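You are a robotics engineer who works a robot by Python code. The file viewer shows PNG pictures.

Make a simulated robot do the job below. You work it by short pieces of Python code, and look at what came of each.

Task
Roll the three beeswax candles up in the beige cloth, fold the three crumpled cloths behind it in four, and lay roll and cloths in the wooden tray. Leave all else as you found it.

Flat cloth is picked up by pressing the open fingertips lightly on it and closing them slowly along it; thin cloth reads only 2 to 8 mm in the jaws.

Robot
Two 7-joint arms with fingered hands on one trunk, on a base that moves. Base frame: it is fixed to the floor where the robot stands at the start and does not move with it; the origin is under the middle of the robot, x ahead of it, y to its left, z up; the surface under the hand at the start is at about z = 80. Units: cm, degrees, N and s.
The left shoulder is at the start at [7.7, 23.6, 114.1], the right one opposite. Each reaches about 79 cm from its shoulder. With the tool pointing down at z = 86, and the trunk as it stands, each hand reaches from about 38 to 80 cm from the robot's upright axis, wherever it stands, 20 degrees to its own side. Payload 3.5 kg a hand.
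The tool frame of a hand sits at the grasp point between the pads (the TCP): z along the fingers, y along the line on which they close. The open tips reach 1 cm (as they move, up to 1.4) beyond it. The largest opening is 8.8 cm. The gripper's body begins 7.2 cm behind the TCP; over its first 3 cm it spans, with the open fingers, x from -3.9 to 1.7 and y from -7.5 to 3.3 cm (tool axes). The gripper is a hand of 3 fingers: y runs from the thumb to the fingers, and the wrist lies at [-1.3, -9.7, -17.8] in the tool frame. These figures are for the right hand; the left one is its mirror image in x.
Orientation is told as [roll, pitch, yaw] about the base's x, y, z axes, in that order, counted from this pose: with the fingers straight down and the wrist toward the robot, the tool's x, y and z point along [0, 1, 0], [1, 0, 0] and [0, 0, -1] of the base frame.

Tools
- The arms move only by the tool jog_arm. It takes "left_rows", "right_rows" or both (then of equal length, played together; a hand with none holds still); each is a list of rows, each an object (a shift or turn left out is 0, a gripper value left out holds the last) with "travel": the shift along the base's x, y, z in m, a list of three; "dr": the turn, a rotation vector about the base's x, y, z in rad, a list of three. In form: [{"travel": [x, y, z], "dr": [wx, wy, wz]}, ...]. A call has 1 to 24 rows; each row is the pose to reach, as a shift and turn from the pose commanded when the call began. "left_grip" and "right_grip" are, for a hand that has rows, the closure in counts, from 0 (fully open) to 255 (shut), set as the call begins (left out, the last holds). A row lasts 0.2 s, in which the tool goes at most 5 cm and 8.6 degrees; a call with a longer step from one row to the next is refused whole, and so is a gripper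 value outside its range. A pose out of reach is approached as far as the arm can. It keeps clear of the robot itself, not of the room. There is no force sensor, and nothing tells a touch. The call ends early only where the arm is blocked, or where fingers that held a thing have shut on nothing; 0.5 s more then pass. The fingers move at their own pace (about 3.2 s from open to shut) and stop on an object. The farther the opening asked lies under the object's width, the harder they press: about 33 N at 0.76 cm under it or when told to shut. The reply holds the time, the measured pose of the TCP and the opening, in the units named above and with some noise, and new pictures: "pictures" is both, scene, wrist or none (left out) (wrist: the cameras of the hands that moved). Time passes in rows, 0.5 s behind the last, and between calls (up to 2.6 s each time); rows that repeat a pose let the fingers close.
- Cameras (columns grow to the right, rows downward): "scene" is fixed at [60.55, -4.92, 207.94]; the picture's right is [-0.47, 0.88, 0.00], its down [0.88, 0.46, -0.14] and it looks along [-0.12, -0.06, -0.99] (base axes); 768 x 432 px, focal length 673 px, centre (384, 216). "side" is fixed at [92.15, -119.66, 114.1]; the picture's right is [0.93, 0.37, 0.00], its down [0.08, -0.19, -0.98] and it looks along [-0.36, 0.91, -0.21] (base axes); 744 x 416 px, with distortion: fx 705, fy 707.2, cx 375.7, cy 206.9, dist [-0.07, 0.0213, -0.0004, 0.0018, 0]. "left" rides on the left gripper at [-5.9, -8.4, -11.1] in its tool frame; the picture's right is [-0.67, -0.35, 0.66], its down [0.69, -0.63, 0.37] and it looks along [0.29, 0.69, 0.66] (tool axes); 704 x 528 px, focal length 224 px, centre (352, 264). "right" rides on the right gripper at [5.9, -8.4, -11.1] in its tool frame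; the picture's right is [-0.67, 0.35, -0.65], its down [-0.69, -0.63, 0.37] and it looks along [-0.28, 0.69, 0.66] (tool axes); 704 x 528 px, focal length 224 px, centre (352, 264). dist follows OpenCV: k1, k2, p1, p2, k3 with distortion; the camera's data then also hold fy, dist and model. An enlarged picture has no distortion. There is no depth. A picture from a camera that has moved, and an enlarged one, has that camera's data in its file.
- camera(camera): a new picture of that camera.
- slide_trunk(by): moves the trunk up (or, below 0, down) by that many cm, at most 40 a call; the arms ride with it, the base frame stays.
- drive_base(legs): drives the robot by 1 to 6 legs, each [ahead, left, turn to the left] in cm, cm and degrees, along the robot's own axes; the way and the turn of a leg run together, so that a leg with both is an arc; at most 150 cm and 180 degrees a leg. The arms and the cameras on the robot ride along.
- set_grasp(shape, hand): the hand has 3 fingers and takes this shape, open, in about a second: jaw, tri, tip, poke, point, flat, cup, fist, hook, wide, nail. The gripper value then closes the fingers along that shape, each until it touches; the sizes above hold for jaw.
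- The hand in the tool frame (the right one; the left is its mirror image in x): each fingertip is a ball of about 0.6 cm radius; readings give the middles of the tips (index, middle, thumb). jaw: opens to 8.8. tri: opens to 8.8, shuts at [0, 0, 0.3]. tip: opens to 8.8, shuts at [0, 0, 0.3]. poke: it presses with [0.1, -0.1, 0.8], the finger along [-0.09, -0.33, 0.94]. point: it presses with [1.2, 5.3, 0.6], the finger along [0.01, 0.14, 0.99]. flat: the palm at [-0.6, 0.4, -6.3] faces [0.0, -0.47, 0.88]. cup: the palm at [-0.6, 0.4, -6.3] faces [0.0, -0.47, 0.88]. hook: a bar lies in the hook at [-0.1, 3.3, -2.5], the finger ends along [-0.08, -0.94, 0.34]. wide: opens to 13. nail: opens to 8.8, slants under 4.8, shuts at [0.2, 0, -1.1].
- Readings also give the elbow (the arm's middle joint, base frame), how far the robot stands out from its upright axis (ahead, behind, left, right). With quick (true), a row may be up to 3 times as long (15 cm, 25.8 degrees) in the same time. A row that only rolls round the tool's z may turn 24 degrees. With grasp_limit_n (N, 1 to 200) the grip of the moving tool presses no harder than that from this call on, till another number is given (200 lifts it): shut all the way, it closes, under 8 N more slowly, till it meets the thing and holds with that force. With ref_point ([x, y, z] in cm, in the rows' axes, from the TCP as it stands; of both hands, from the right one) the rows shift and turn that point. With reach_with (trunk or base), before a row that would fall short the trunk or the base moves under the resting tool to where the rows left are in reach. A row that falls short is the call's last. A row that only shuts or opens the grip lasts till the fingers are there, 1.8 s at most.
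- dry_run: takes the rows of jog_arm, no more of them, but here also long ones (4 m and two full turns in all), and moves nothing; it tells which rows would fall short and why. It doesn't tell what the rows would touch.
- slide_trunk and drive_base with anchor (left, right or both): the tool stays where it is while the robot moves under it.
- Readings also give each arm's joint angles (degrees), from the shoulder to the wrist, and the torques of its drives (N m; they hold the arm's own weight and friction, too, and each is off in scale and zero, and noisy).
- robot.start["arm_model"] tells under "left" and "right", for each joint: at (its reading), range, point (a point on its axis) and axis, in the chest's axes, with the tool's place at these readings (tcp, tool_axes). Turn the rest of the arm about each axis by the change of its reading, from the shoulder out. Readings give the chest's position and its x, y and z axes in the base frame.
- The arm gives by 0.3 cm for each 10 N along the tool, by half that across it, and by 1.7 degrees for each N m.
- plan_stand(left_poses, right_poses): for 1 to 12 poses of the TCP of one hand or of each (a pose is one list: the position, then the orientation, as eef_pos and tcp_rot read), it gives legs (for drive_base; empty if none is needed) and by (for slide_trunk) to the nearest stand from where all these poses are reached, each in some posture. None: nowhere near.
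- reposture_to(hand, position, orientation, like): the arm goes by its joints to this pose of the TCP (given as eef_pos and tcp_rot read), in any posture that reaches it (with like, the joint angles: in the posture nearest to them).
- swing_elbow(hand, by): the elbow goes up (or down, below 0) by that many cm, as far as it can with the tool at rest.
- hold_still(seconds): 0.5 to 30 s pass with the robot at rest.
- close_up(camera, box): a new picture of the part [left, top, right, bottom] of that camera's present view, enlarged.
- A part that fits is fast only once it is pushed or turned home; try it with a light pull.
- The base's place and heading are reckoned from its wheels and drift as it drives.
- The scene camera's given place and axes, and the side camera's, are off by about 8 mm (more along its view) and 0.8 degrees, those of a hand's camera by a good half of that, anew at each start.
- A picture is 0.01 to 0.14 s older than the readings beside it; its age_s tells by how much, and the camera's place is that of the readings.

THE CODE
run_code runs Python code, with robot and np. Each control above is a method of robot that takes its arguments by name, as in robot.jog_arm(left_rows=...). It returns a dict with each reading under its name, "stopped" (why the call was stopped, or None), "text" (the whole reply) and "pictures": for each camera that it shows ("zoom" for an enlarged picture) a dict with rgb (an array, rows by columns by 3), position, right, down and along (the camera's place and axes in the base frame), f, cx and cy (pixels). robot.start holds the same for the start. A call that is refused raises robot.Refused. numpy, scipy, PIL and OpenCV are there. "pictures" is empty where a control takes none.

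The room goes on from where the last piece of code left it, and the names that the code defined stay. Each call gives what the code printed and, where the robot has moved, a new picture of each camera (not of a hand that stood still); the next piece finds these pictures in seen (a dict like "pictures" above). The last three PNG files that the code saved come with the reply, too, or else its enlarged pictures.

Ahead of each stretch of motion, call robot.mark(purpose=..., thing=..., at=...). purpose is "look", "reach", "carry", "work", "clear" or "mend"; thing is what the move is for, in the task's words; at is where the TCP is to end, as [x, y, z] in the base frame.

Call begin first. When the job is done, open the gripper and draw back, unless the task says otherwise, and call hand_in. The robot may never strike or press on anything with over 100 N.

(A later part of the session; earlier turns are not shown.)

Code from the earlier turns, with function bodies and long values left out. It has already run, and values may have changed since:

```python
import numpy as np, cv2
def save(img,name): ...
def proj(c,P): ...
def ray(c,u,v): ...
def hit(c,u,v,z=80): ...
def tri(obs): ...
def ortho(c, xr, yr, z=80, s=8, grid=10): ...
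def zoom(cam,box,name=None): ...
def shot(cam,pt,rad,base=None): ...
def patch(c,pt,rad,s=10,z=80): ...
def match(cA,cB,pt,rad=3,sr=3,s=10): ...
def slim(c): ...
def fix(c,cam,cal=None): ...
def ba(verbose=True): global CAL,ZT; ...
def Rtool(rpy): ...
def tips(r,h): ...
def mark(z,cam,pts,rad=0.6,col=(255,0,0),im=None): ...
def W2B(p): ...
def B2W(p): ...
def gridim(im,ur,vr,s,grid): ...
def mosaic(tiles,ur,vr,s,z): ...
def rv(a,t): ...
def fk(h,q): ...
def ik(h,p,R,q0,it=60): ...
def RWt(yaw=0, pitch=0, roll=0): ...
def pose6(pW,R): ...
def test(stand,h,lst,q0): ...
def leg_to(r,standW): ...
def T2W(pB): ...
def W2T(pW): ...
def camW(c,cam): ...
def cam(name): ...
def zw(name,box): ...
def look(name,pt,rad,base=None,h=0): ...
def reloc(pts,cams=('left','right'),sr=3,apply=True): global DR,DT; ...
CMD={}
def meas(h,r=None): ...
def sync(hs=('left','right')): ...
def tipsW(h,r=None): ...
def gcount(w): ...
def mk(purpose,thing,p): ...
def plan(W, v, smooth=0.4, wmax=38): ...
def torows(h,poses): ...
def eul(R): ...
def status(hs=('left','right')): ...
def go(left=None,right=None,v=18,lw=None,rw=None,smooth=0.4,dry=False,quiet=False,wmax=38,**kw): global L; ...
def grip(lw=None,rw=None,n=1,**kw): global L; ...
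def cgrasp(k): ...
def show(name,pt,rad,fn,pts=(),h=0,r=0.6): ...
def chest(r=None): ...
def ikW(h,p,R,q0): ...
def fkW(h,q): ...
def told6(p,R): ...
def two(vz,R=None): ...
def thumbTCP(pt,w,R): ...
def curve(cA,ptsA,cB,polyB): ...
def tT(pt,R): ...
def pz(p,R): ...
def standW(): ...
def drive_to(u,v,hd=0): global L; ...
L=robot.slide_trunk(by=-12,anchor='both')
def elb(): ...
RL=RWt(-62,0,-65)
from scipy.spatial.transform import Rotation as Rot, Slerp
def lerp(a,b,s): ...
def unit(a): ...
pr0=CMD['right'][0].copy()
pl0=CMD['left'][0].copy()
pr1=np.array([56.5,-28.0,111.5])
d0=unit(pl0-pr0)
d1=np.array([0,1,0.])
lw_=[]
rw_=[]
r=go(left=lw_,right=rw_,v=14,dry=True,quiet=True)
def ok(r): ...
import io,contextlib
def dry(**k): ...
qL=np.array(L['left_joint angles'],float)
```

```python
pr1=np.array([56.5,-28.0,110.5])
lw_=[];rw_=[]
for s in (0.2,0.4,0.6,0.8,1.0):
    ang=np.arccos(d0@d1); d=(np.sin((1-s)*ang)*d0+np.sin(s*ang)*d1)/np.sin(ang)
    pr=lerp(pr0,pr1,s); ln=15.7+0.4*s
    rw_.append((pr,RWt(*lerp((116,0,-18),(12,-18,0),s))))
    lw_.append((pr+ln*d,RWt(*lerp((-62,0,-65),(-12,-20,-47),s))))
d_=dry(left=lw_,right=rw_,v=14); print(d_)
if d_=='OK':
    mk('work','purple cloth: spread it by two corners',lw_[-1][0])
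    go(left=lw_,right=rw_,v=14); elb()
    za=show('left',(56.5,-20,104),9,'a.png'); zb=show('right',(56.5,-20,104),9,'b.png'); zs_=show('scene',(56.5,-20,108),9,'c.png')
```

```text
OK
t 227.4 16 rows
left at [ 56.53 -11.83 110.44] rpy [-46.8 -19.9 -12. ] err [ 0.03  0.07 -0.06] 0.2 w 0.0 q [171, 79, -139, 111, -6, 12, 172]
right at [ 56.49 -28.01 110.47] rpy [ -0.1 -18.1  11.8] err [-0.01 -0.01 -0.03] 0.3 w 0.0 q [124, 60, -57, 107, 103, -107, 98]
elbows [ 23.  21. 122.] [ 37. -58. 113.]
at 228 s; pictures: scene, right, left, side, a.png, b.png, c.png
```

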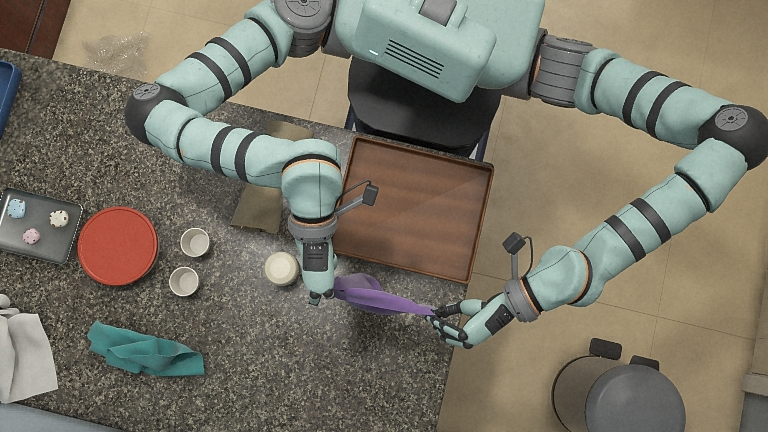

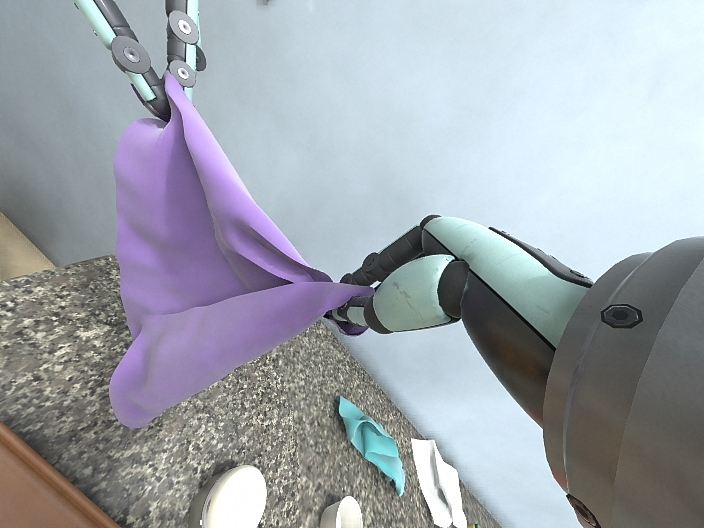

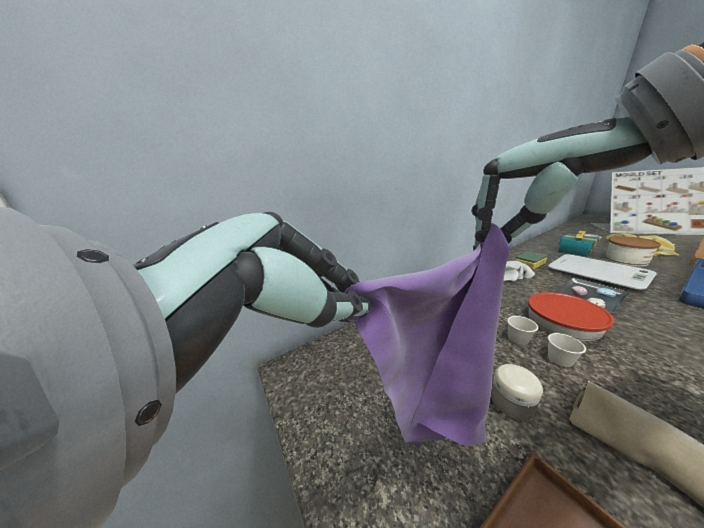

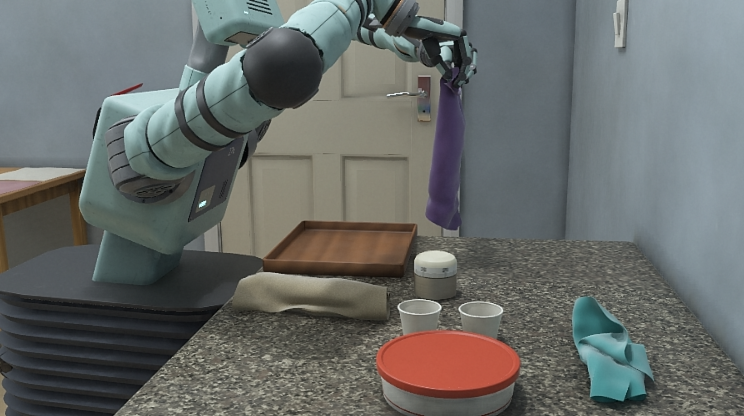

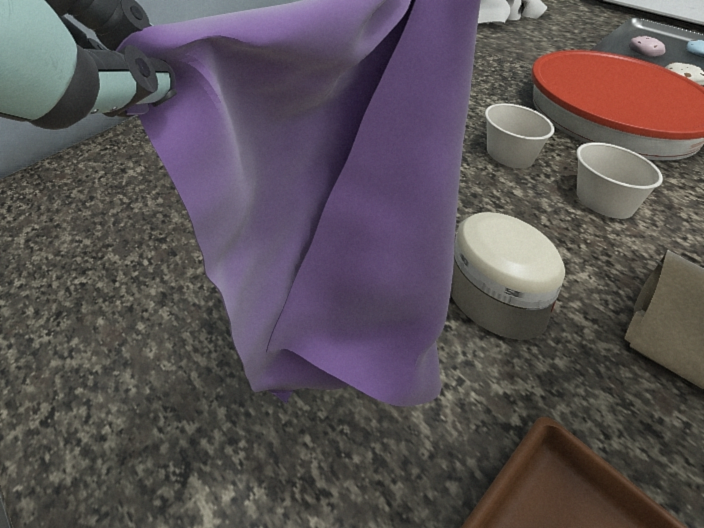

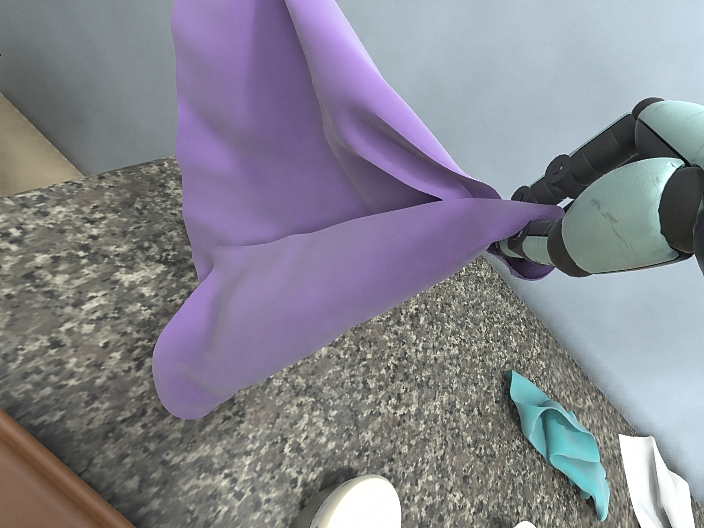

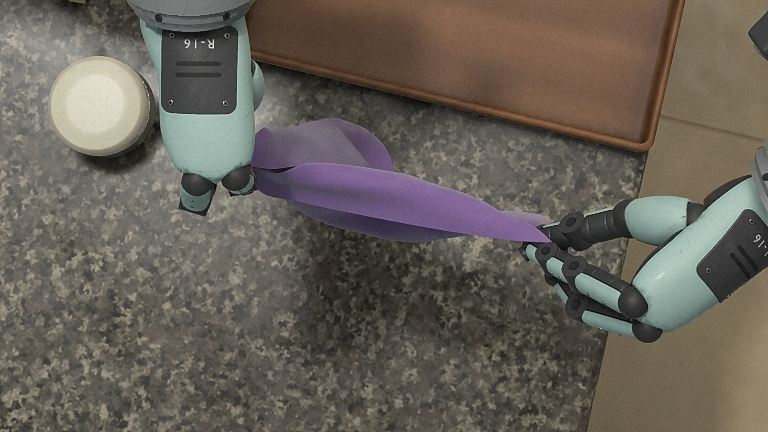

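```python
print(tri([(za,285,348),(zb,213,262)]))
for pl,el,pr,er in [((68,-12.5,115),(-8,-28,-40),(68,-27,108),(20,-65,-15)),((70,-12.5,116),(-8,-25,-35),(70,-26.5,108),(20,-65,-15)),((70,-12.5,116),(-8,-20,-30),(70,-26.5,108),(25,-70,-25))]:
    print(dry(left=[(np.array(pl,float),RWt(*el))],right=[(np.array(pr,float),RWt(*er))],v=12))
    q,err,pts=ikW('right',np.array(pr,float),RWt(*er),np.array(L['right_joint angles'],float)); print(np.round(q),err,pts[3].round(0),pts[5].round(0)); print(RWt(*er).round(2))
    q,err,pts=ikW('left',np.array(pl,float),RWt(*el),np.array(L['left_joint angles'],float)); print(np.round(q),err,pts[3].round(0),pts[5].round(0))
```

```text
(array([ 56.03018665, -18.54801049,  91.45444186]), [0.17, 0.17])
OK
[102.  54. -63. 110.  19. -83. 104.] 0.008626908026786508 [ 40. -58. 102.] [ 48. -31. 107.]
[[-0.11  0.4   0.91]
 [ 0.99  0.14  0.06]
 [-0.11  0.91 -0.41]]
[ 159.   64. -131.   84.   -6.   14.  169.] 0.009561571038208353 [ 30.  15. 123.] [ 55.   2. 122.]
OK
[102.  51. -62. 105.  17. -79. 102.] 0.013729482787851927 [ 41. -57. 102.] [ 50. -30. 107.]
[[-0.11  0.4   0.91]
 [ 0.99  0.14  0.06]
 [-0.11  0.91 -0.41]]
[ 161.   56. -138.   74.   -7.   23.  170.] 0.002918597329810532 [ 30.  11. 124.] [ 57.   1. 124.]
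OK
[103.  50. -68. 104.  11. -86. 108.] 0.002310162272648983 [ 41. -56. 102.] [ 50. -29. 105.]
[[-0.02  0.31  0.95]
 [ 0.99  0.14 -0.02]
 [-0.14  0.94 -0.31]]
[ 165.   49. -145.   69.   -6.   31.  170.] 1.0885181128038268 [ 30.   8. 126.] [ 57.  -1. 127.]
at 228 s; pictures: scene, side
```

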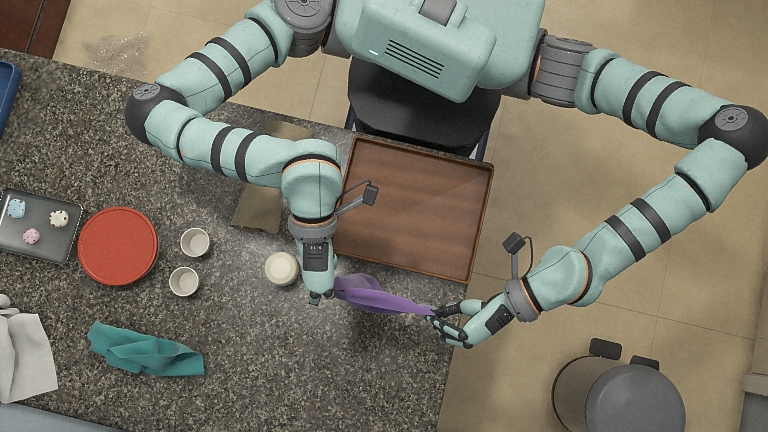

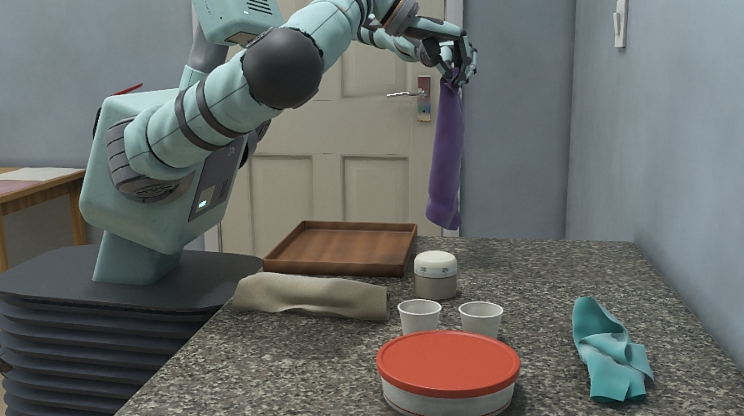

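```python
lw_=[(np.array([72,-12.5,116.]),RWt(-8,-25,-35))]; rw_=[(np.array([72,-26.5,108.3]),RWt(20,-65,-15))]
d_=dry(left=lw_,right=rw_,v=12); print(d_)
if d_=='OK':
    mk('work','purple cloth: let the side flap swing open',rw_[-1][0])
    go(left=lw_,right=rw_,v=12); elb()
    za=show('left',(72,-20,102),10,'a.png'); zb=show('right',(72,-20,102),12,'b.png'); zd=show('side',(72,-20,98),17,'c.png')
```

```text
OK
t 230.3 9 rows
left at [ 72.02 -12.51 115.94] rpy [-34.8 -24.8  -8.1] err [ 0.02 -0.01 -0.06] 0.3 w 0.0 q [158, 54, -136, 68, -7, 26, 168]
right at [ 71.89 -26.51 108.25] rpy [-14.2 -64.8  19.2] err [-0.11 -0.01 -0.05] 0.4 w 0.0 q [102, 50, -61, 100, 16, -76, 100]
elbows [ 31.  10. 123.] [ 41. -56. 102.]
at 231 s; pictures: scene, right, left, side, a.png, b.png, c.png
```

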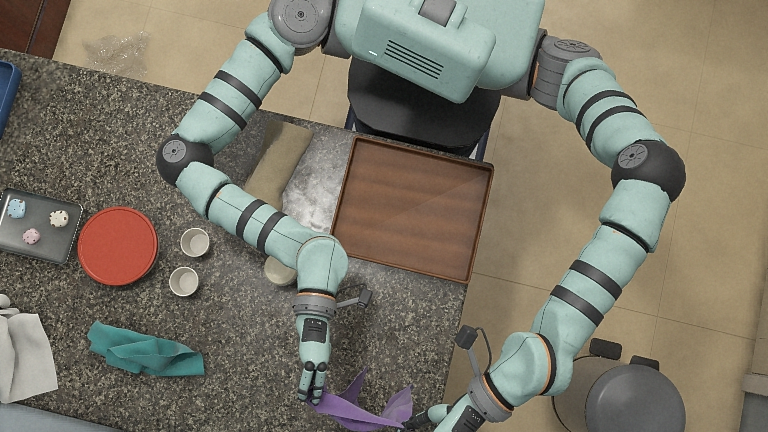

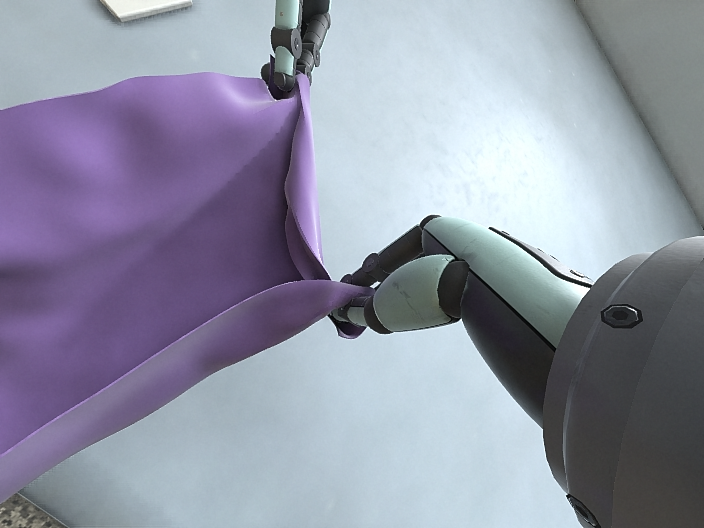

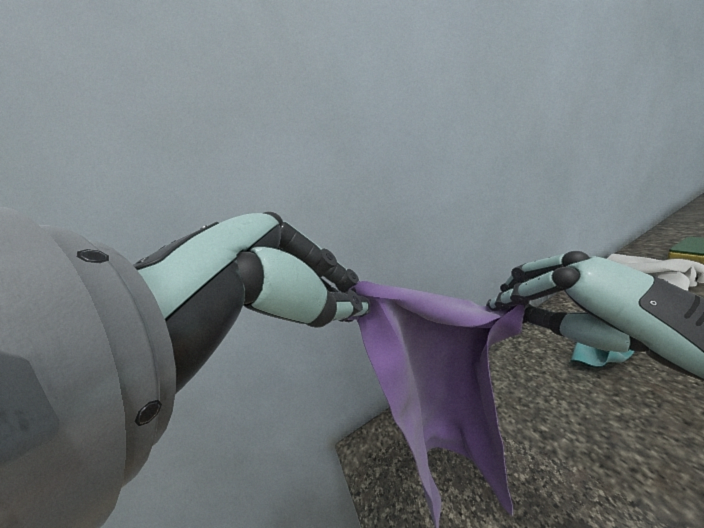

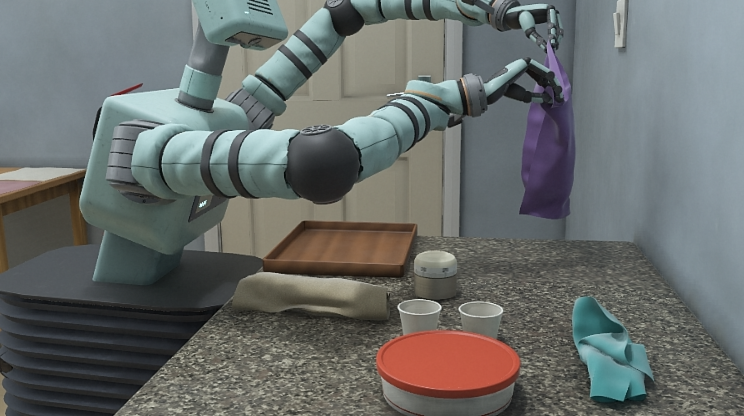

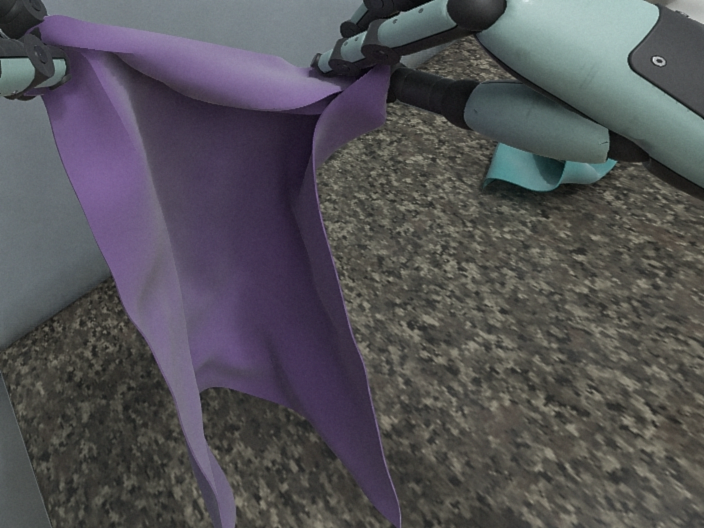

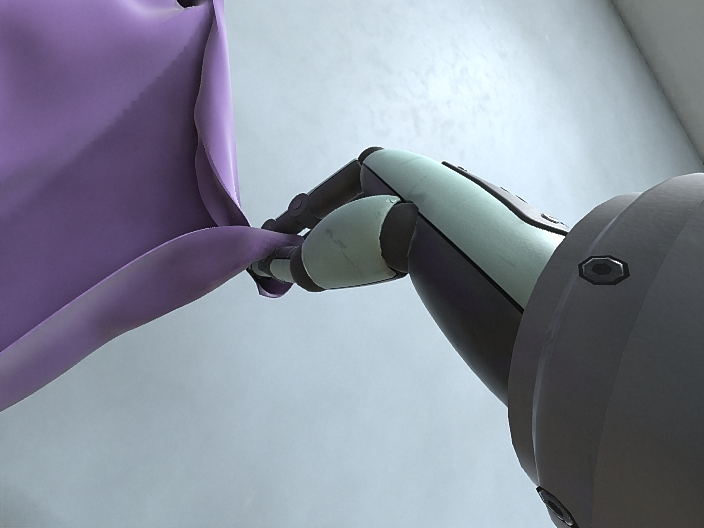

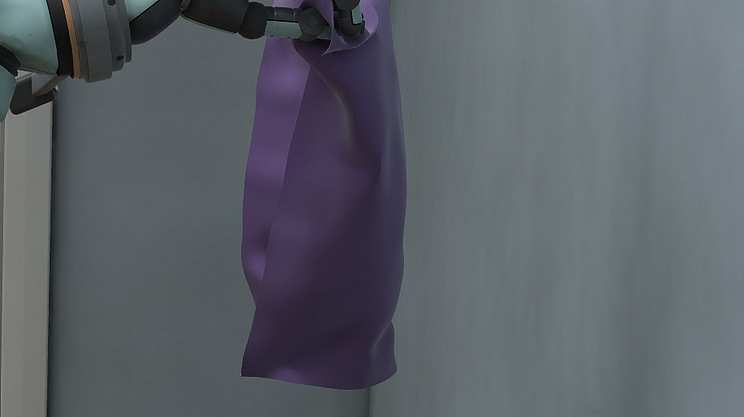

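```python
za=show('left',(69,-19,88),6,'a.png'); zs_=show('scene',(70,-19,90),10,'b.png'); zd2=show('side',(72,-26.5,108),5,'c.png')
```

```text
Traceback (most recent call last):
  File "code100", line 1, in <module>
    za=show('left',(69,-19,88),6,'a.png'); zs_=show('scene',(70,-19,90),10,'b.png'); zd2=show('side',(72,-26.5,108),5,'c.png')
                                                                                         ~~~~^^^^^^^^^^^^^^^^^^^^^^^^^^^^^^^^^
  File "code15", line 6, in show
    z=look(name,pt,rad,h=h);im=z['rgb'].copy()
                               ~^^^^^^^
TypeError: 'NoneType' object is not subscriptable
at 234 s; pictures: a.png, b.png
```

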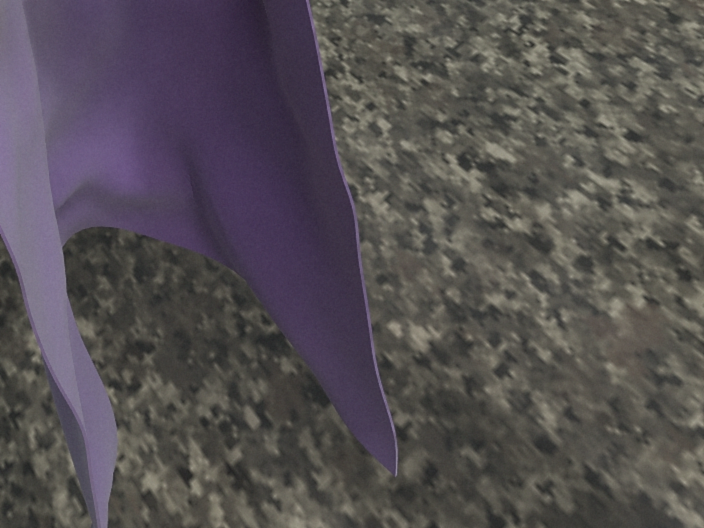

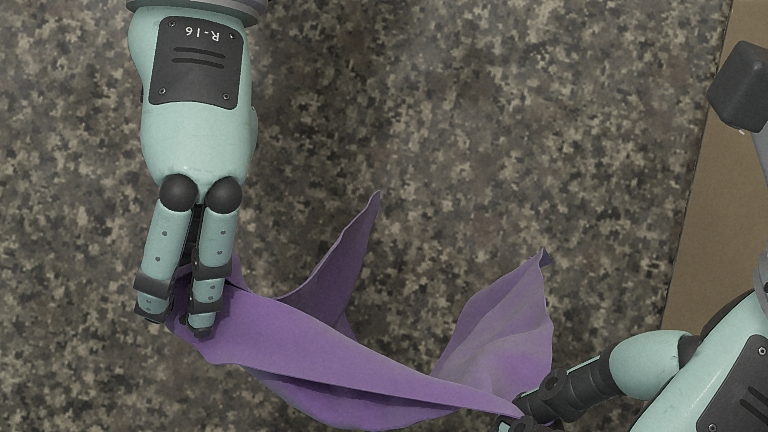

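```python
print('K3',tri([(za,396,475),(zs_,378,191)]))
za=show('left',(68,-15,88),8,'a.png'); zs_=show('scene',(70,-19,90),10,'b.png'); zd=show('side',(72,-20,96),14,'c.png')
print(L['time_s'])
```

```text
K3 (array([ 67.21758554, -20.19110793,  87.50621031]), [0.12, 0.12])
230.3
at 236 s; pictures: a.png, b.png, c.png
```

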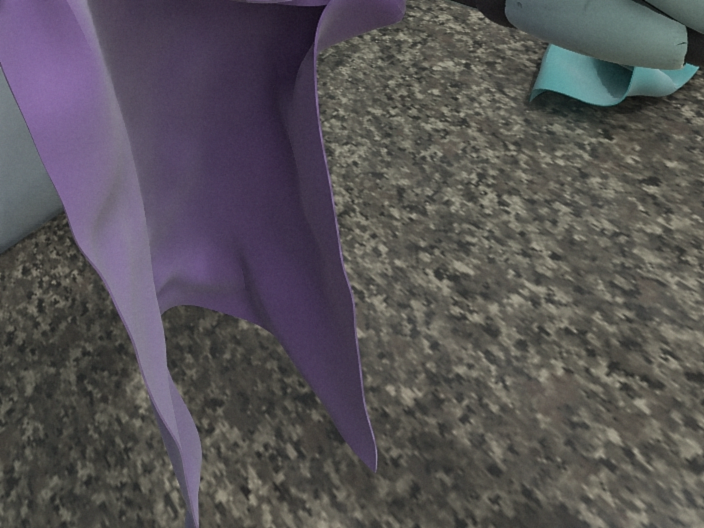

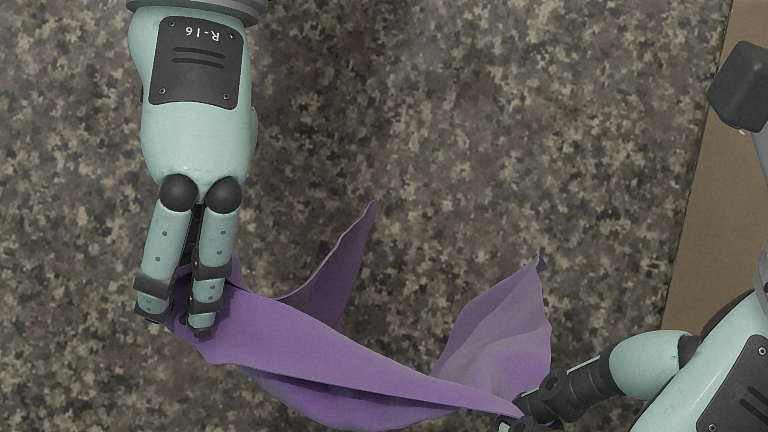

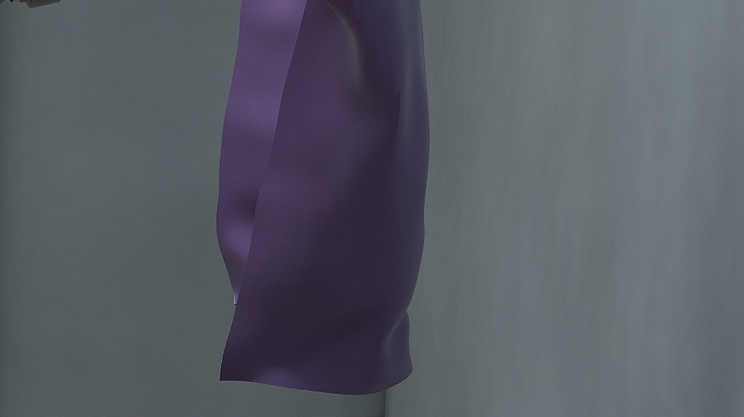

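```python
def Rax(ax,deg): return Rot.from_rotvec(unit(ax)*np.radians(deg)).as_matrix()
RR=Rax([1,0,0],-22)@RWt(15,-75,-10)
print(RR.round(2))
for mid,fin in [((-15,-55,-30),(-5,-50,20)),((-10,-60,-20),(-10,-55,22)),((-10,-45,-15),(-5,-40,20))]:
    lw_=[(np.array([71,-11.6,113.5]),RWt(*mid)),(np.array([70,-10.6,110.5]),RWt(*fin))]
    rw_=[(np.array([71,-26.5,108]),RWt(20,-70,-20)),(np.array([70,-26.6,107.5]),RR)]
    print(mid,fin,dry(left=lw_,right=rw_,v=10))
print(dry(left=[(np.array([70,-10.6,110.5]),RWt(-5,-50,20))]))
```

```text
[[-0.09  0.25  0.96]
 [ 0.91  0.42 -0.02]
 [-0.41  0.87 -0.27]]
(-15, -55, -30) (-5, -50, 20) OK
(-10, -60, -20) (-10, -55, 22) OK
(-10, -45, -15) (-5, -40, 20) OK
left hand would fall short: row 3, 4, 5, 6, 7, 8, 9, 10, 11 (row 3: joint 3, 7 at its end (1 is at the shoulder); short by 0.3 cm and 3.0 degrees; another posture of the
at 236 s; pictures: scene, side
```

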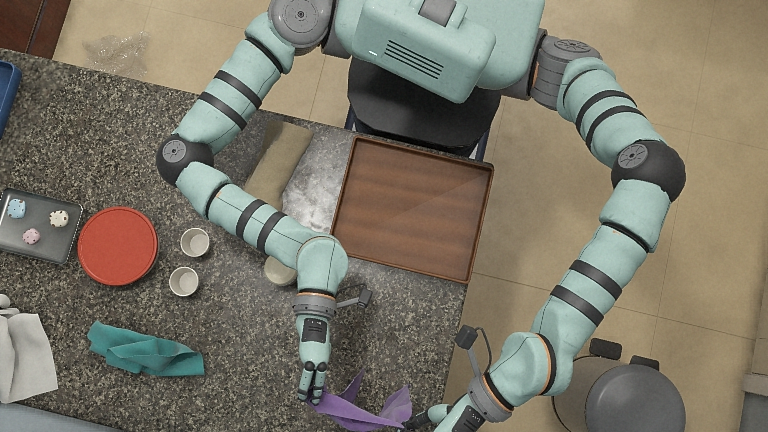

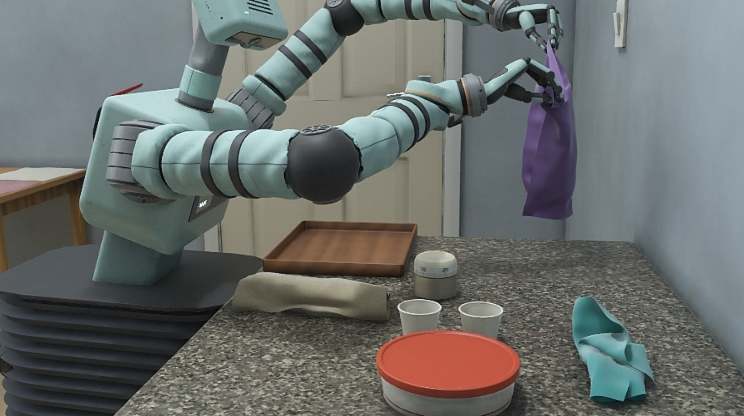

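```python
lw_=[(np.array([71,-11.6,113.5]),RWt(-10,-47,-17)),(np.array([70,-10.5,110.5]),RWt(-8,-42,18))]
rw_=[(np.array([71,-26.5,108]),RWt(20,-70,-20)),(np.array([70,-26.6,107.5]),RR)]
d_=dry(left=lw_,right=rw_,v=10); print(d_)
if d_=='OK':
    mk('work','purple cloth: open it flat between the hands',rw_[-1][0])
    go(left=lw_,right=rw_,v=10); elb()
    za=show('left',(70,-19,98),11,'a.png'); zs_=show('scene',(69,-19,95),11,'b.png'); zd=show('side',(70,-20,96),14,'c.png')
```

```text
OK
t 239.4 11 rows
left at [ 69.94 -10.47 110.5 ] rpy [ 18.5 -41.9  -8.1] err [-0.06  0.03 -0.  ] 0.5 w 0.0 q [169, 42, -143, 96, 67, -54, 118]
right at [ 70.   -26.64 107.47] rpy [-57.3 -60.9  59.5] err [-0.   -0.04 -0.03] 0.4 w 0.0 q [104, 55, -70, 106, 5, -72, 93]
elbows [ 28.   4. 127.] [ 40. -58. 103.]
at 240 s; pictures: scene, right, left, side, a.png, b.png, c.png
```

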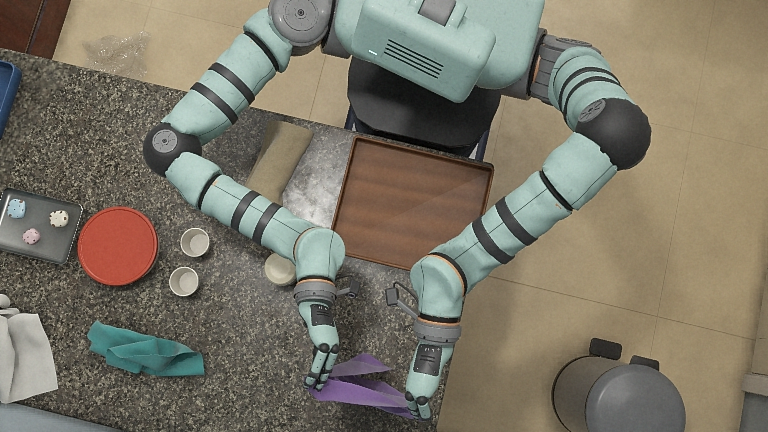

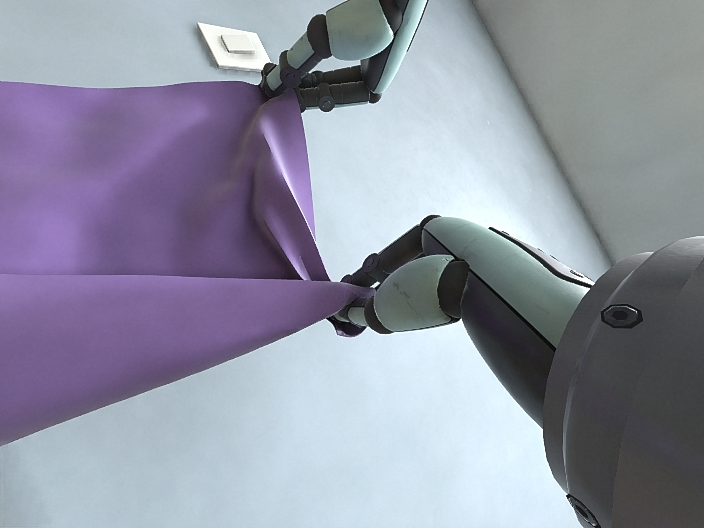

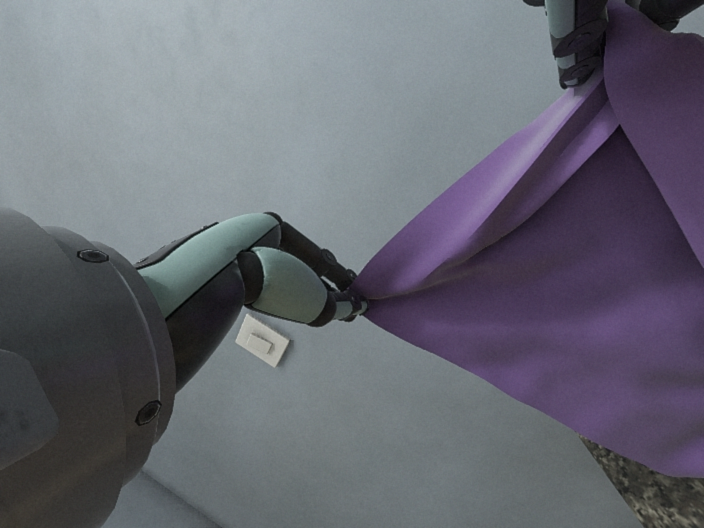

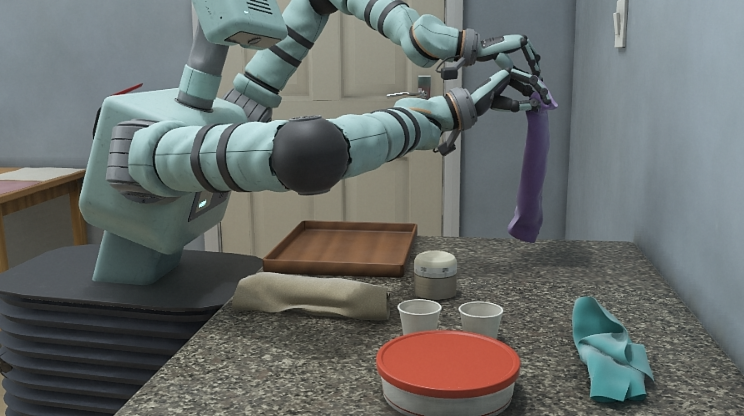

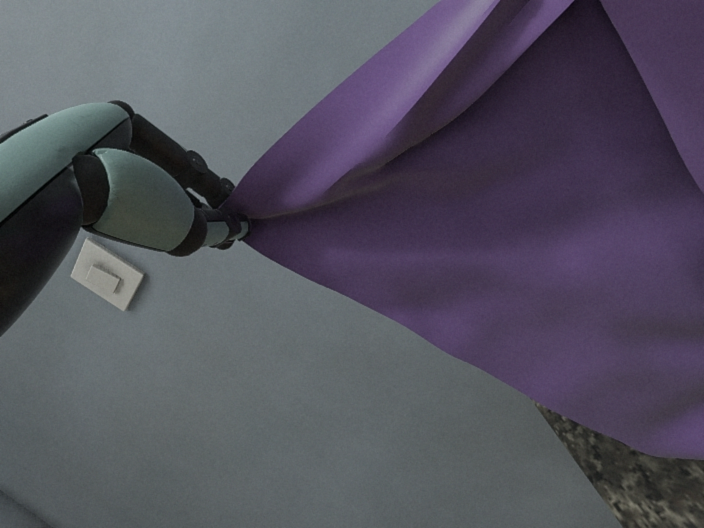

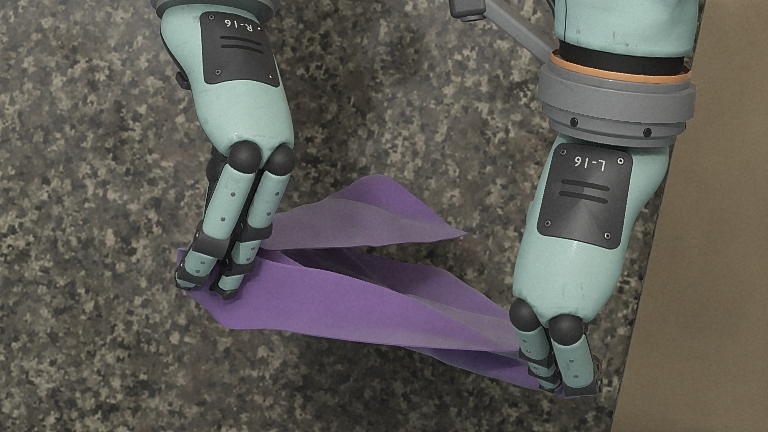

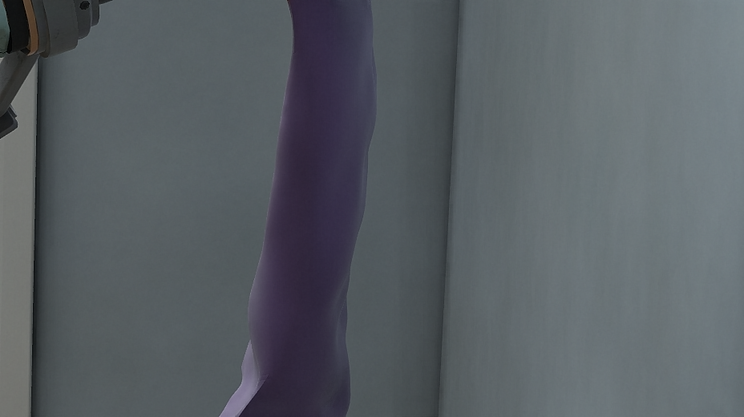

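```python
pl1=np.array([69,-11.0,114.]); 
lw_=[(np.array([69.5,-10.7,112.5]),RWt(-8,-42,18)),(pl1,RWt(-8,-42,18))]
rw_=[(np.array([68.5,-23.3,103.0]),RWt(20,-70,-15)),(np.array([66.5,-18.5,100.2]),RWt(15,-65,0))]
print([np.linalg.norm(a[0]-b[0]).round(1) for a,b in zip(lw_,rw_)])
d_=dry(left=lw_,right=rw_,v=10); print(d_)
if d_=='OK':
    mk('mend','purple cloth: grip the doubled corner anew',rw_[-1][0])
    go(left=lw_,right=rw_,v=10); elb()
    za=show('right',(67,-15,98),12,'a.png'); zs_=show('scene',(67,-15,98),9,'b.png'); zd=show('side',(68,-15,96),14,'c.png')
```

```text
[np.float64(15.8), np.float64(15.9)]
OK
t 242.3 8 rows
left at [ 68.99 -10.96 113.87] rpy [ 18.5 -41.9  -8.2] err [-0.01  0.04 -0.13] 0.4 w 0.0 q [164, 50, -127, 95, 72, -65, 106]
right at [ 66.54 -18.46 100.21] rpy [  1.  -65.2  13.8] err [0.04 0.04 0.01] 0.5 w 0.0 q [93, 40, -63, 106, 6, -82, 111]
elbows [ 30.   8. 126.] [ 41. -53.  96.]
at 243 s; pictures: scene, right, left, side, a.png, b.png, c.png
```

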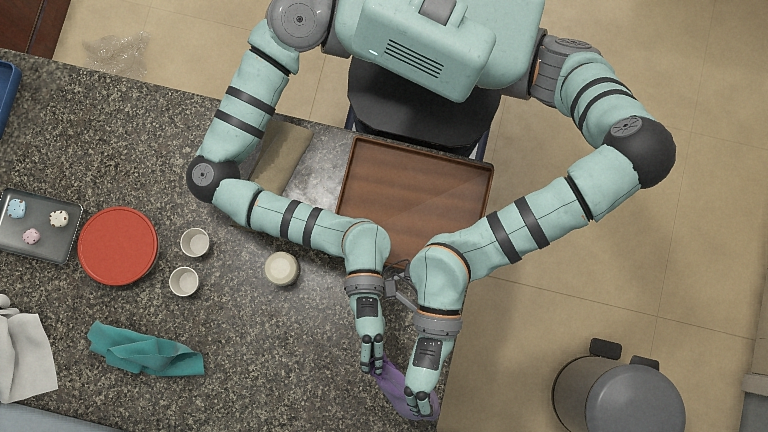

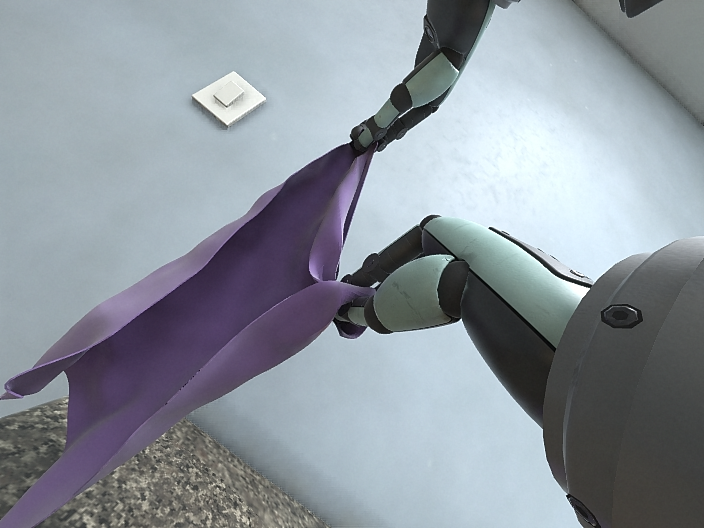

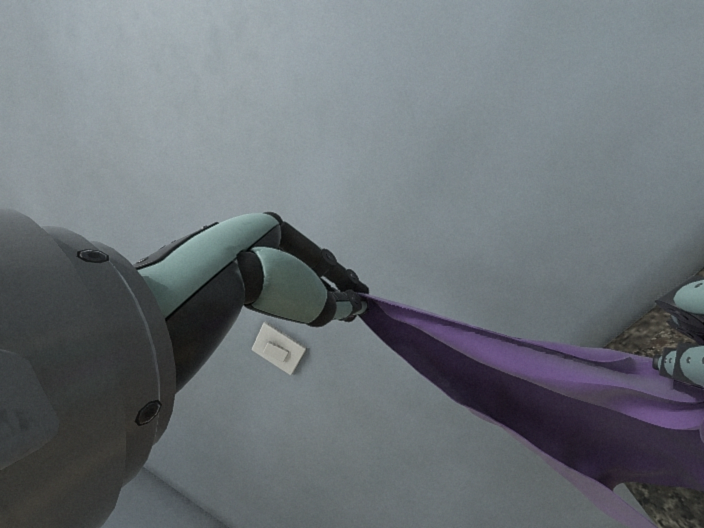

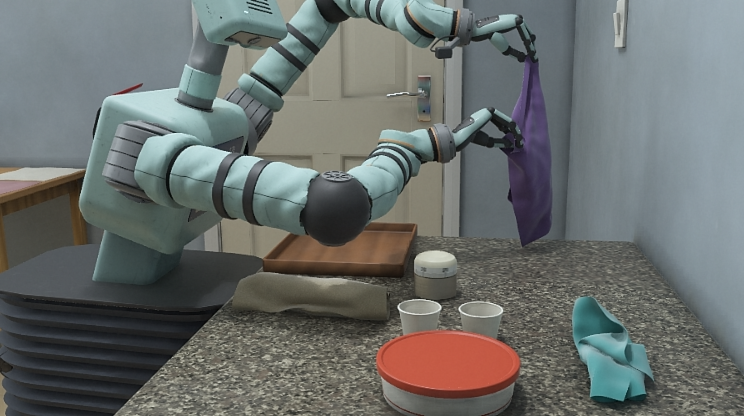

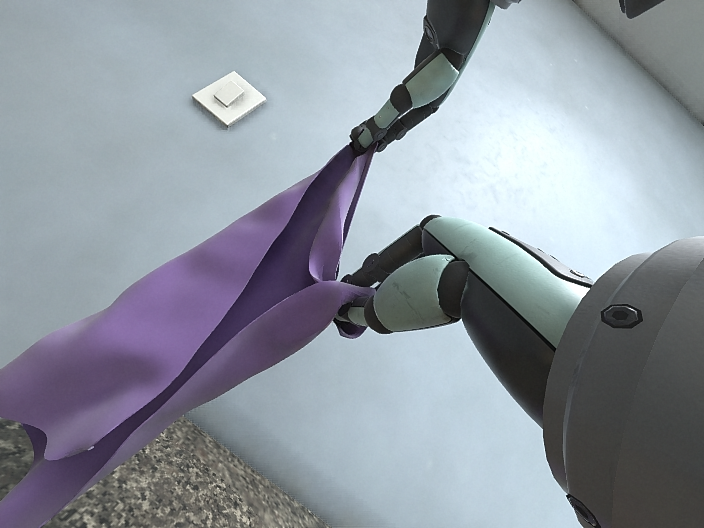

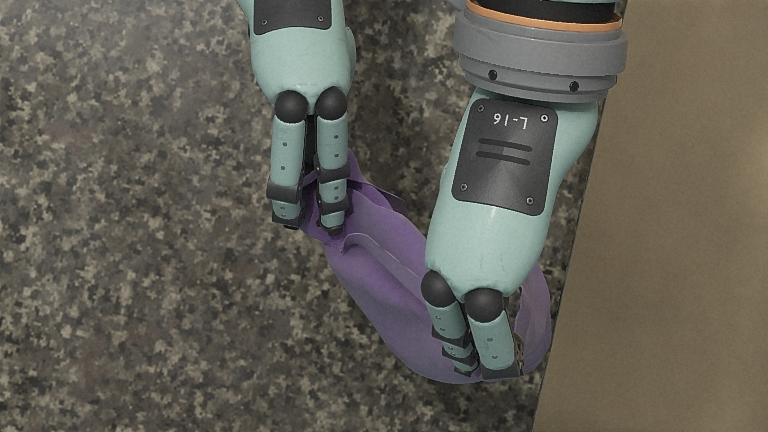

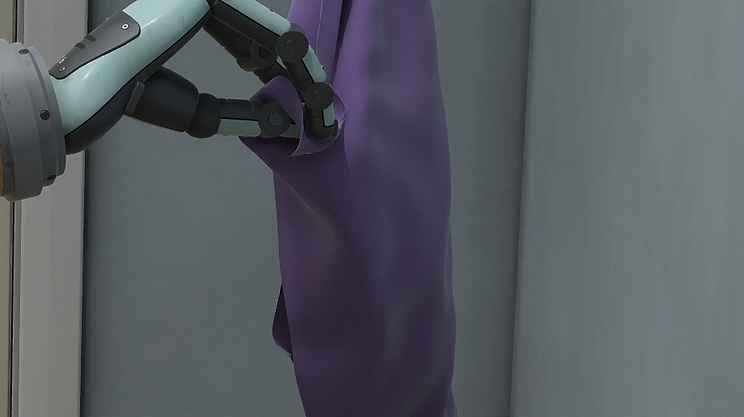

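```python
p,R=CMD['right']
Rg=Rax([1,0,0],55)@RWt(15,-75,0)
print(Rg.round(2))
rw_=[(p+np.array([-0.3,-0.2,-0.2]),R),(np.array([63,-21.0,99]),R),(np.array([61,-21.5,97]),Rg)]
d_=dry(right=rw_,v=[('t',1.0),8,8]); print(d_)
q,err,pts=ikW('right',rw_[-1][0],Rg,np.array(L['right_joint angles'],float)); print(q.round(),err,pts[3].round(),pts[5].round())
if d_=='OK':
    mk('mend','purple cloth: let the doubled corner go',rw_[-1][0])
    go(right=rw_,v=[('t',1.0),8,8],rw=3.6); elb()
    za=show('right',(67,-14,97),10,'a.png'); zs_=show('scene',(67,-14,98),9,'b.png'); zd=show('side',(68,-15,96),14,'c.png')
```

```text
[[-0.26  0.25  0.93]
 [ 0.55 -0.75  0.36]
 [ 0.79  0.61  0.06]]
OK
[ 66.  20. -51. 106. -31. -99. 161.] 0.006902895210170054 [ 36. -48.  80.] [ 42. -21.  89.]
STOPPED time_s: 250.7
left_eef_pos: [69.99, 5.29, 114.08]
left_tcp_rot: [18.5, -42.0, 5.4]
left_gripper_width: 0.0
left_shape: jaw
left_fingertips: [[-0.62, 0.16, 0.32], [0.94, -0.44, 0.07], [-0.12, -0.5, 0.24]]
left_joint angles: [164.1, 50.2, -127.1, 94.8, 72.3, -64.7, 105.9]
left_joint torques: [11.42, 0.8, 4.16, -4.54, -0.69, -0.2, -0.03]
left_elbow: [27.4, 14.2, 125.9]
right_eef_pos: [65.68, -6.51, 98.0]
right_tcp_rot: [69.6, -59.0, -37.2]
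right_gripper_width: 3.3
right_shape: jaw
right_fingertips: [[0.53, 2.45, 0.35], [-0.9, 2.4, 0.29], [-0.02, -2.51, 0.31]]
right_joint angles: [76.6, 34.3, -58.1, 113.7, -13.6, -96.0, 139.9]
right_joint torques: [12.36, 2.11, 5.42, 1.69, -0.52, -0.07, 0.08]
right_elbow: [50.4, -42.7, 87.1]
right joints allow a turn about the tool's z of: [80.0, -260.0]
trunk travel left (down, up): [-9.4, 36.0]
robot x, y, heading: [4.67, -21.48, 13.7]
stands out: [71.0, 25.0, 36.0, 37.0]
chest position: [11.97, -19.63, 100.21]
chest axes: [[0.9153, 0.2198, -0.3376], [-0.2336, 0.9723, -0.0002], [0.3282, 0.079, 0.9413]]
stopped in row 15 (right hand): the arm was blocked; the commanded pose is now the measured one
right at [ 61.95 -21.39  98.  ] rpy [ 69.6 -59.  -50.7] err [0.95 0.11 1.  ] 26.7 w 3.3 q [77, 34, -58, 114, -14, -96, 140]
Traceback (most recent call last):
  File "code105", line 9, in <module>
    go(right=rw_,v=[('t',1.0),8,8],rw=3.6); elb()
    ~~^^^^^^^^^^^^^^^^^^^^^^^^^^^^^^^^^^^^
  File "code14", line 61, in go
    print('STOPPED',L['text']);status(W);sync(W);raise RuntimeError('stopped')
                                                 ^^^^^^^^^^^^^^^^^^^^^^^^^^^^^
RuntimeError: stopped
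at 251 s; pictures: scene, right, side
```

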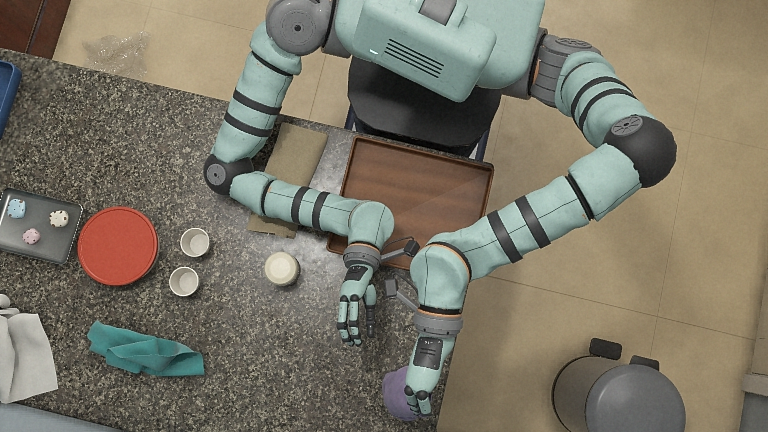

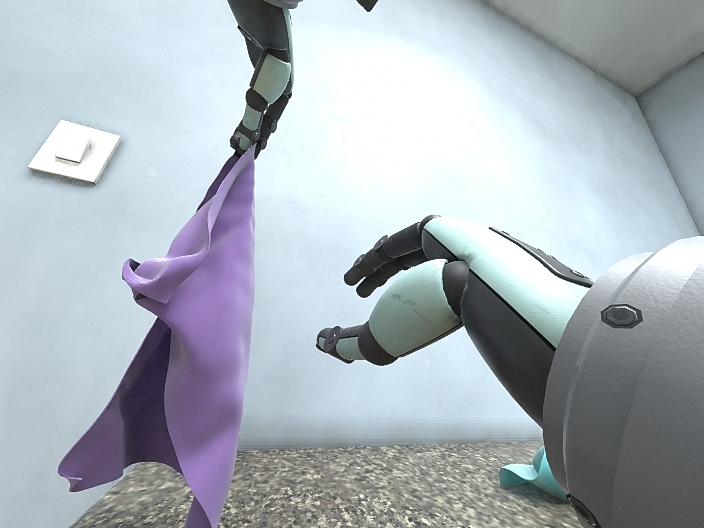

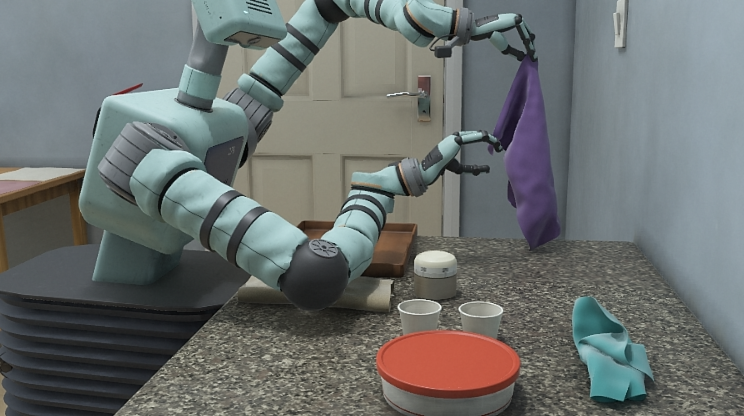

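```python
za=show('scene',(40,-48,81),16,'a.png'); zd=show('side',(38,-50,84),12,'b.png'); zr=show('right',(67,-11,99),6,'c.png'); elb()
import dis
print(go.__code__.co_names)
```

```text
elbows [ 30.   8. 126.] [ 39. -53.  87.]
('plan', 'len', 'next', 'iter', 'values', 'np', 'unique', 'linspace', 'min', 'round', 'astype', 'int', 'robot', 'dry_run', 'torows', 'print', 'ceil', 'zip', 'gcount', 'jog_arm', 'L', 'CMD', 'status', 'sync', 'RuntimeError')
at 252 s; pictures: a.png, b.png, c.png
```

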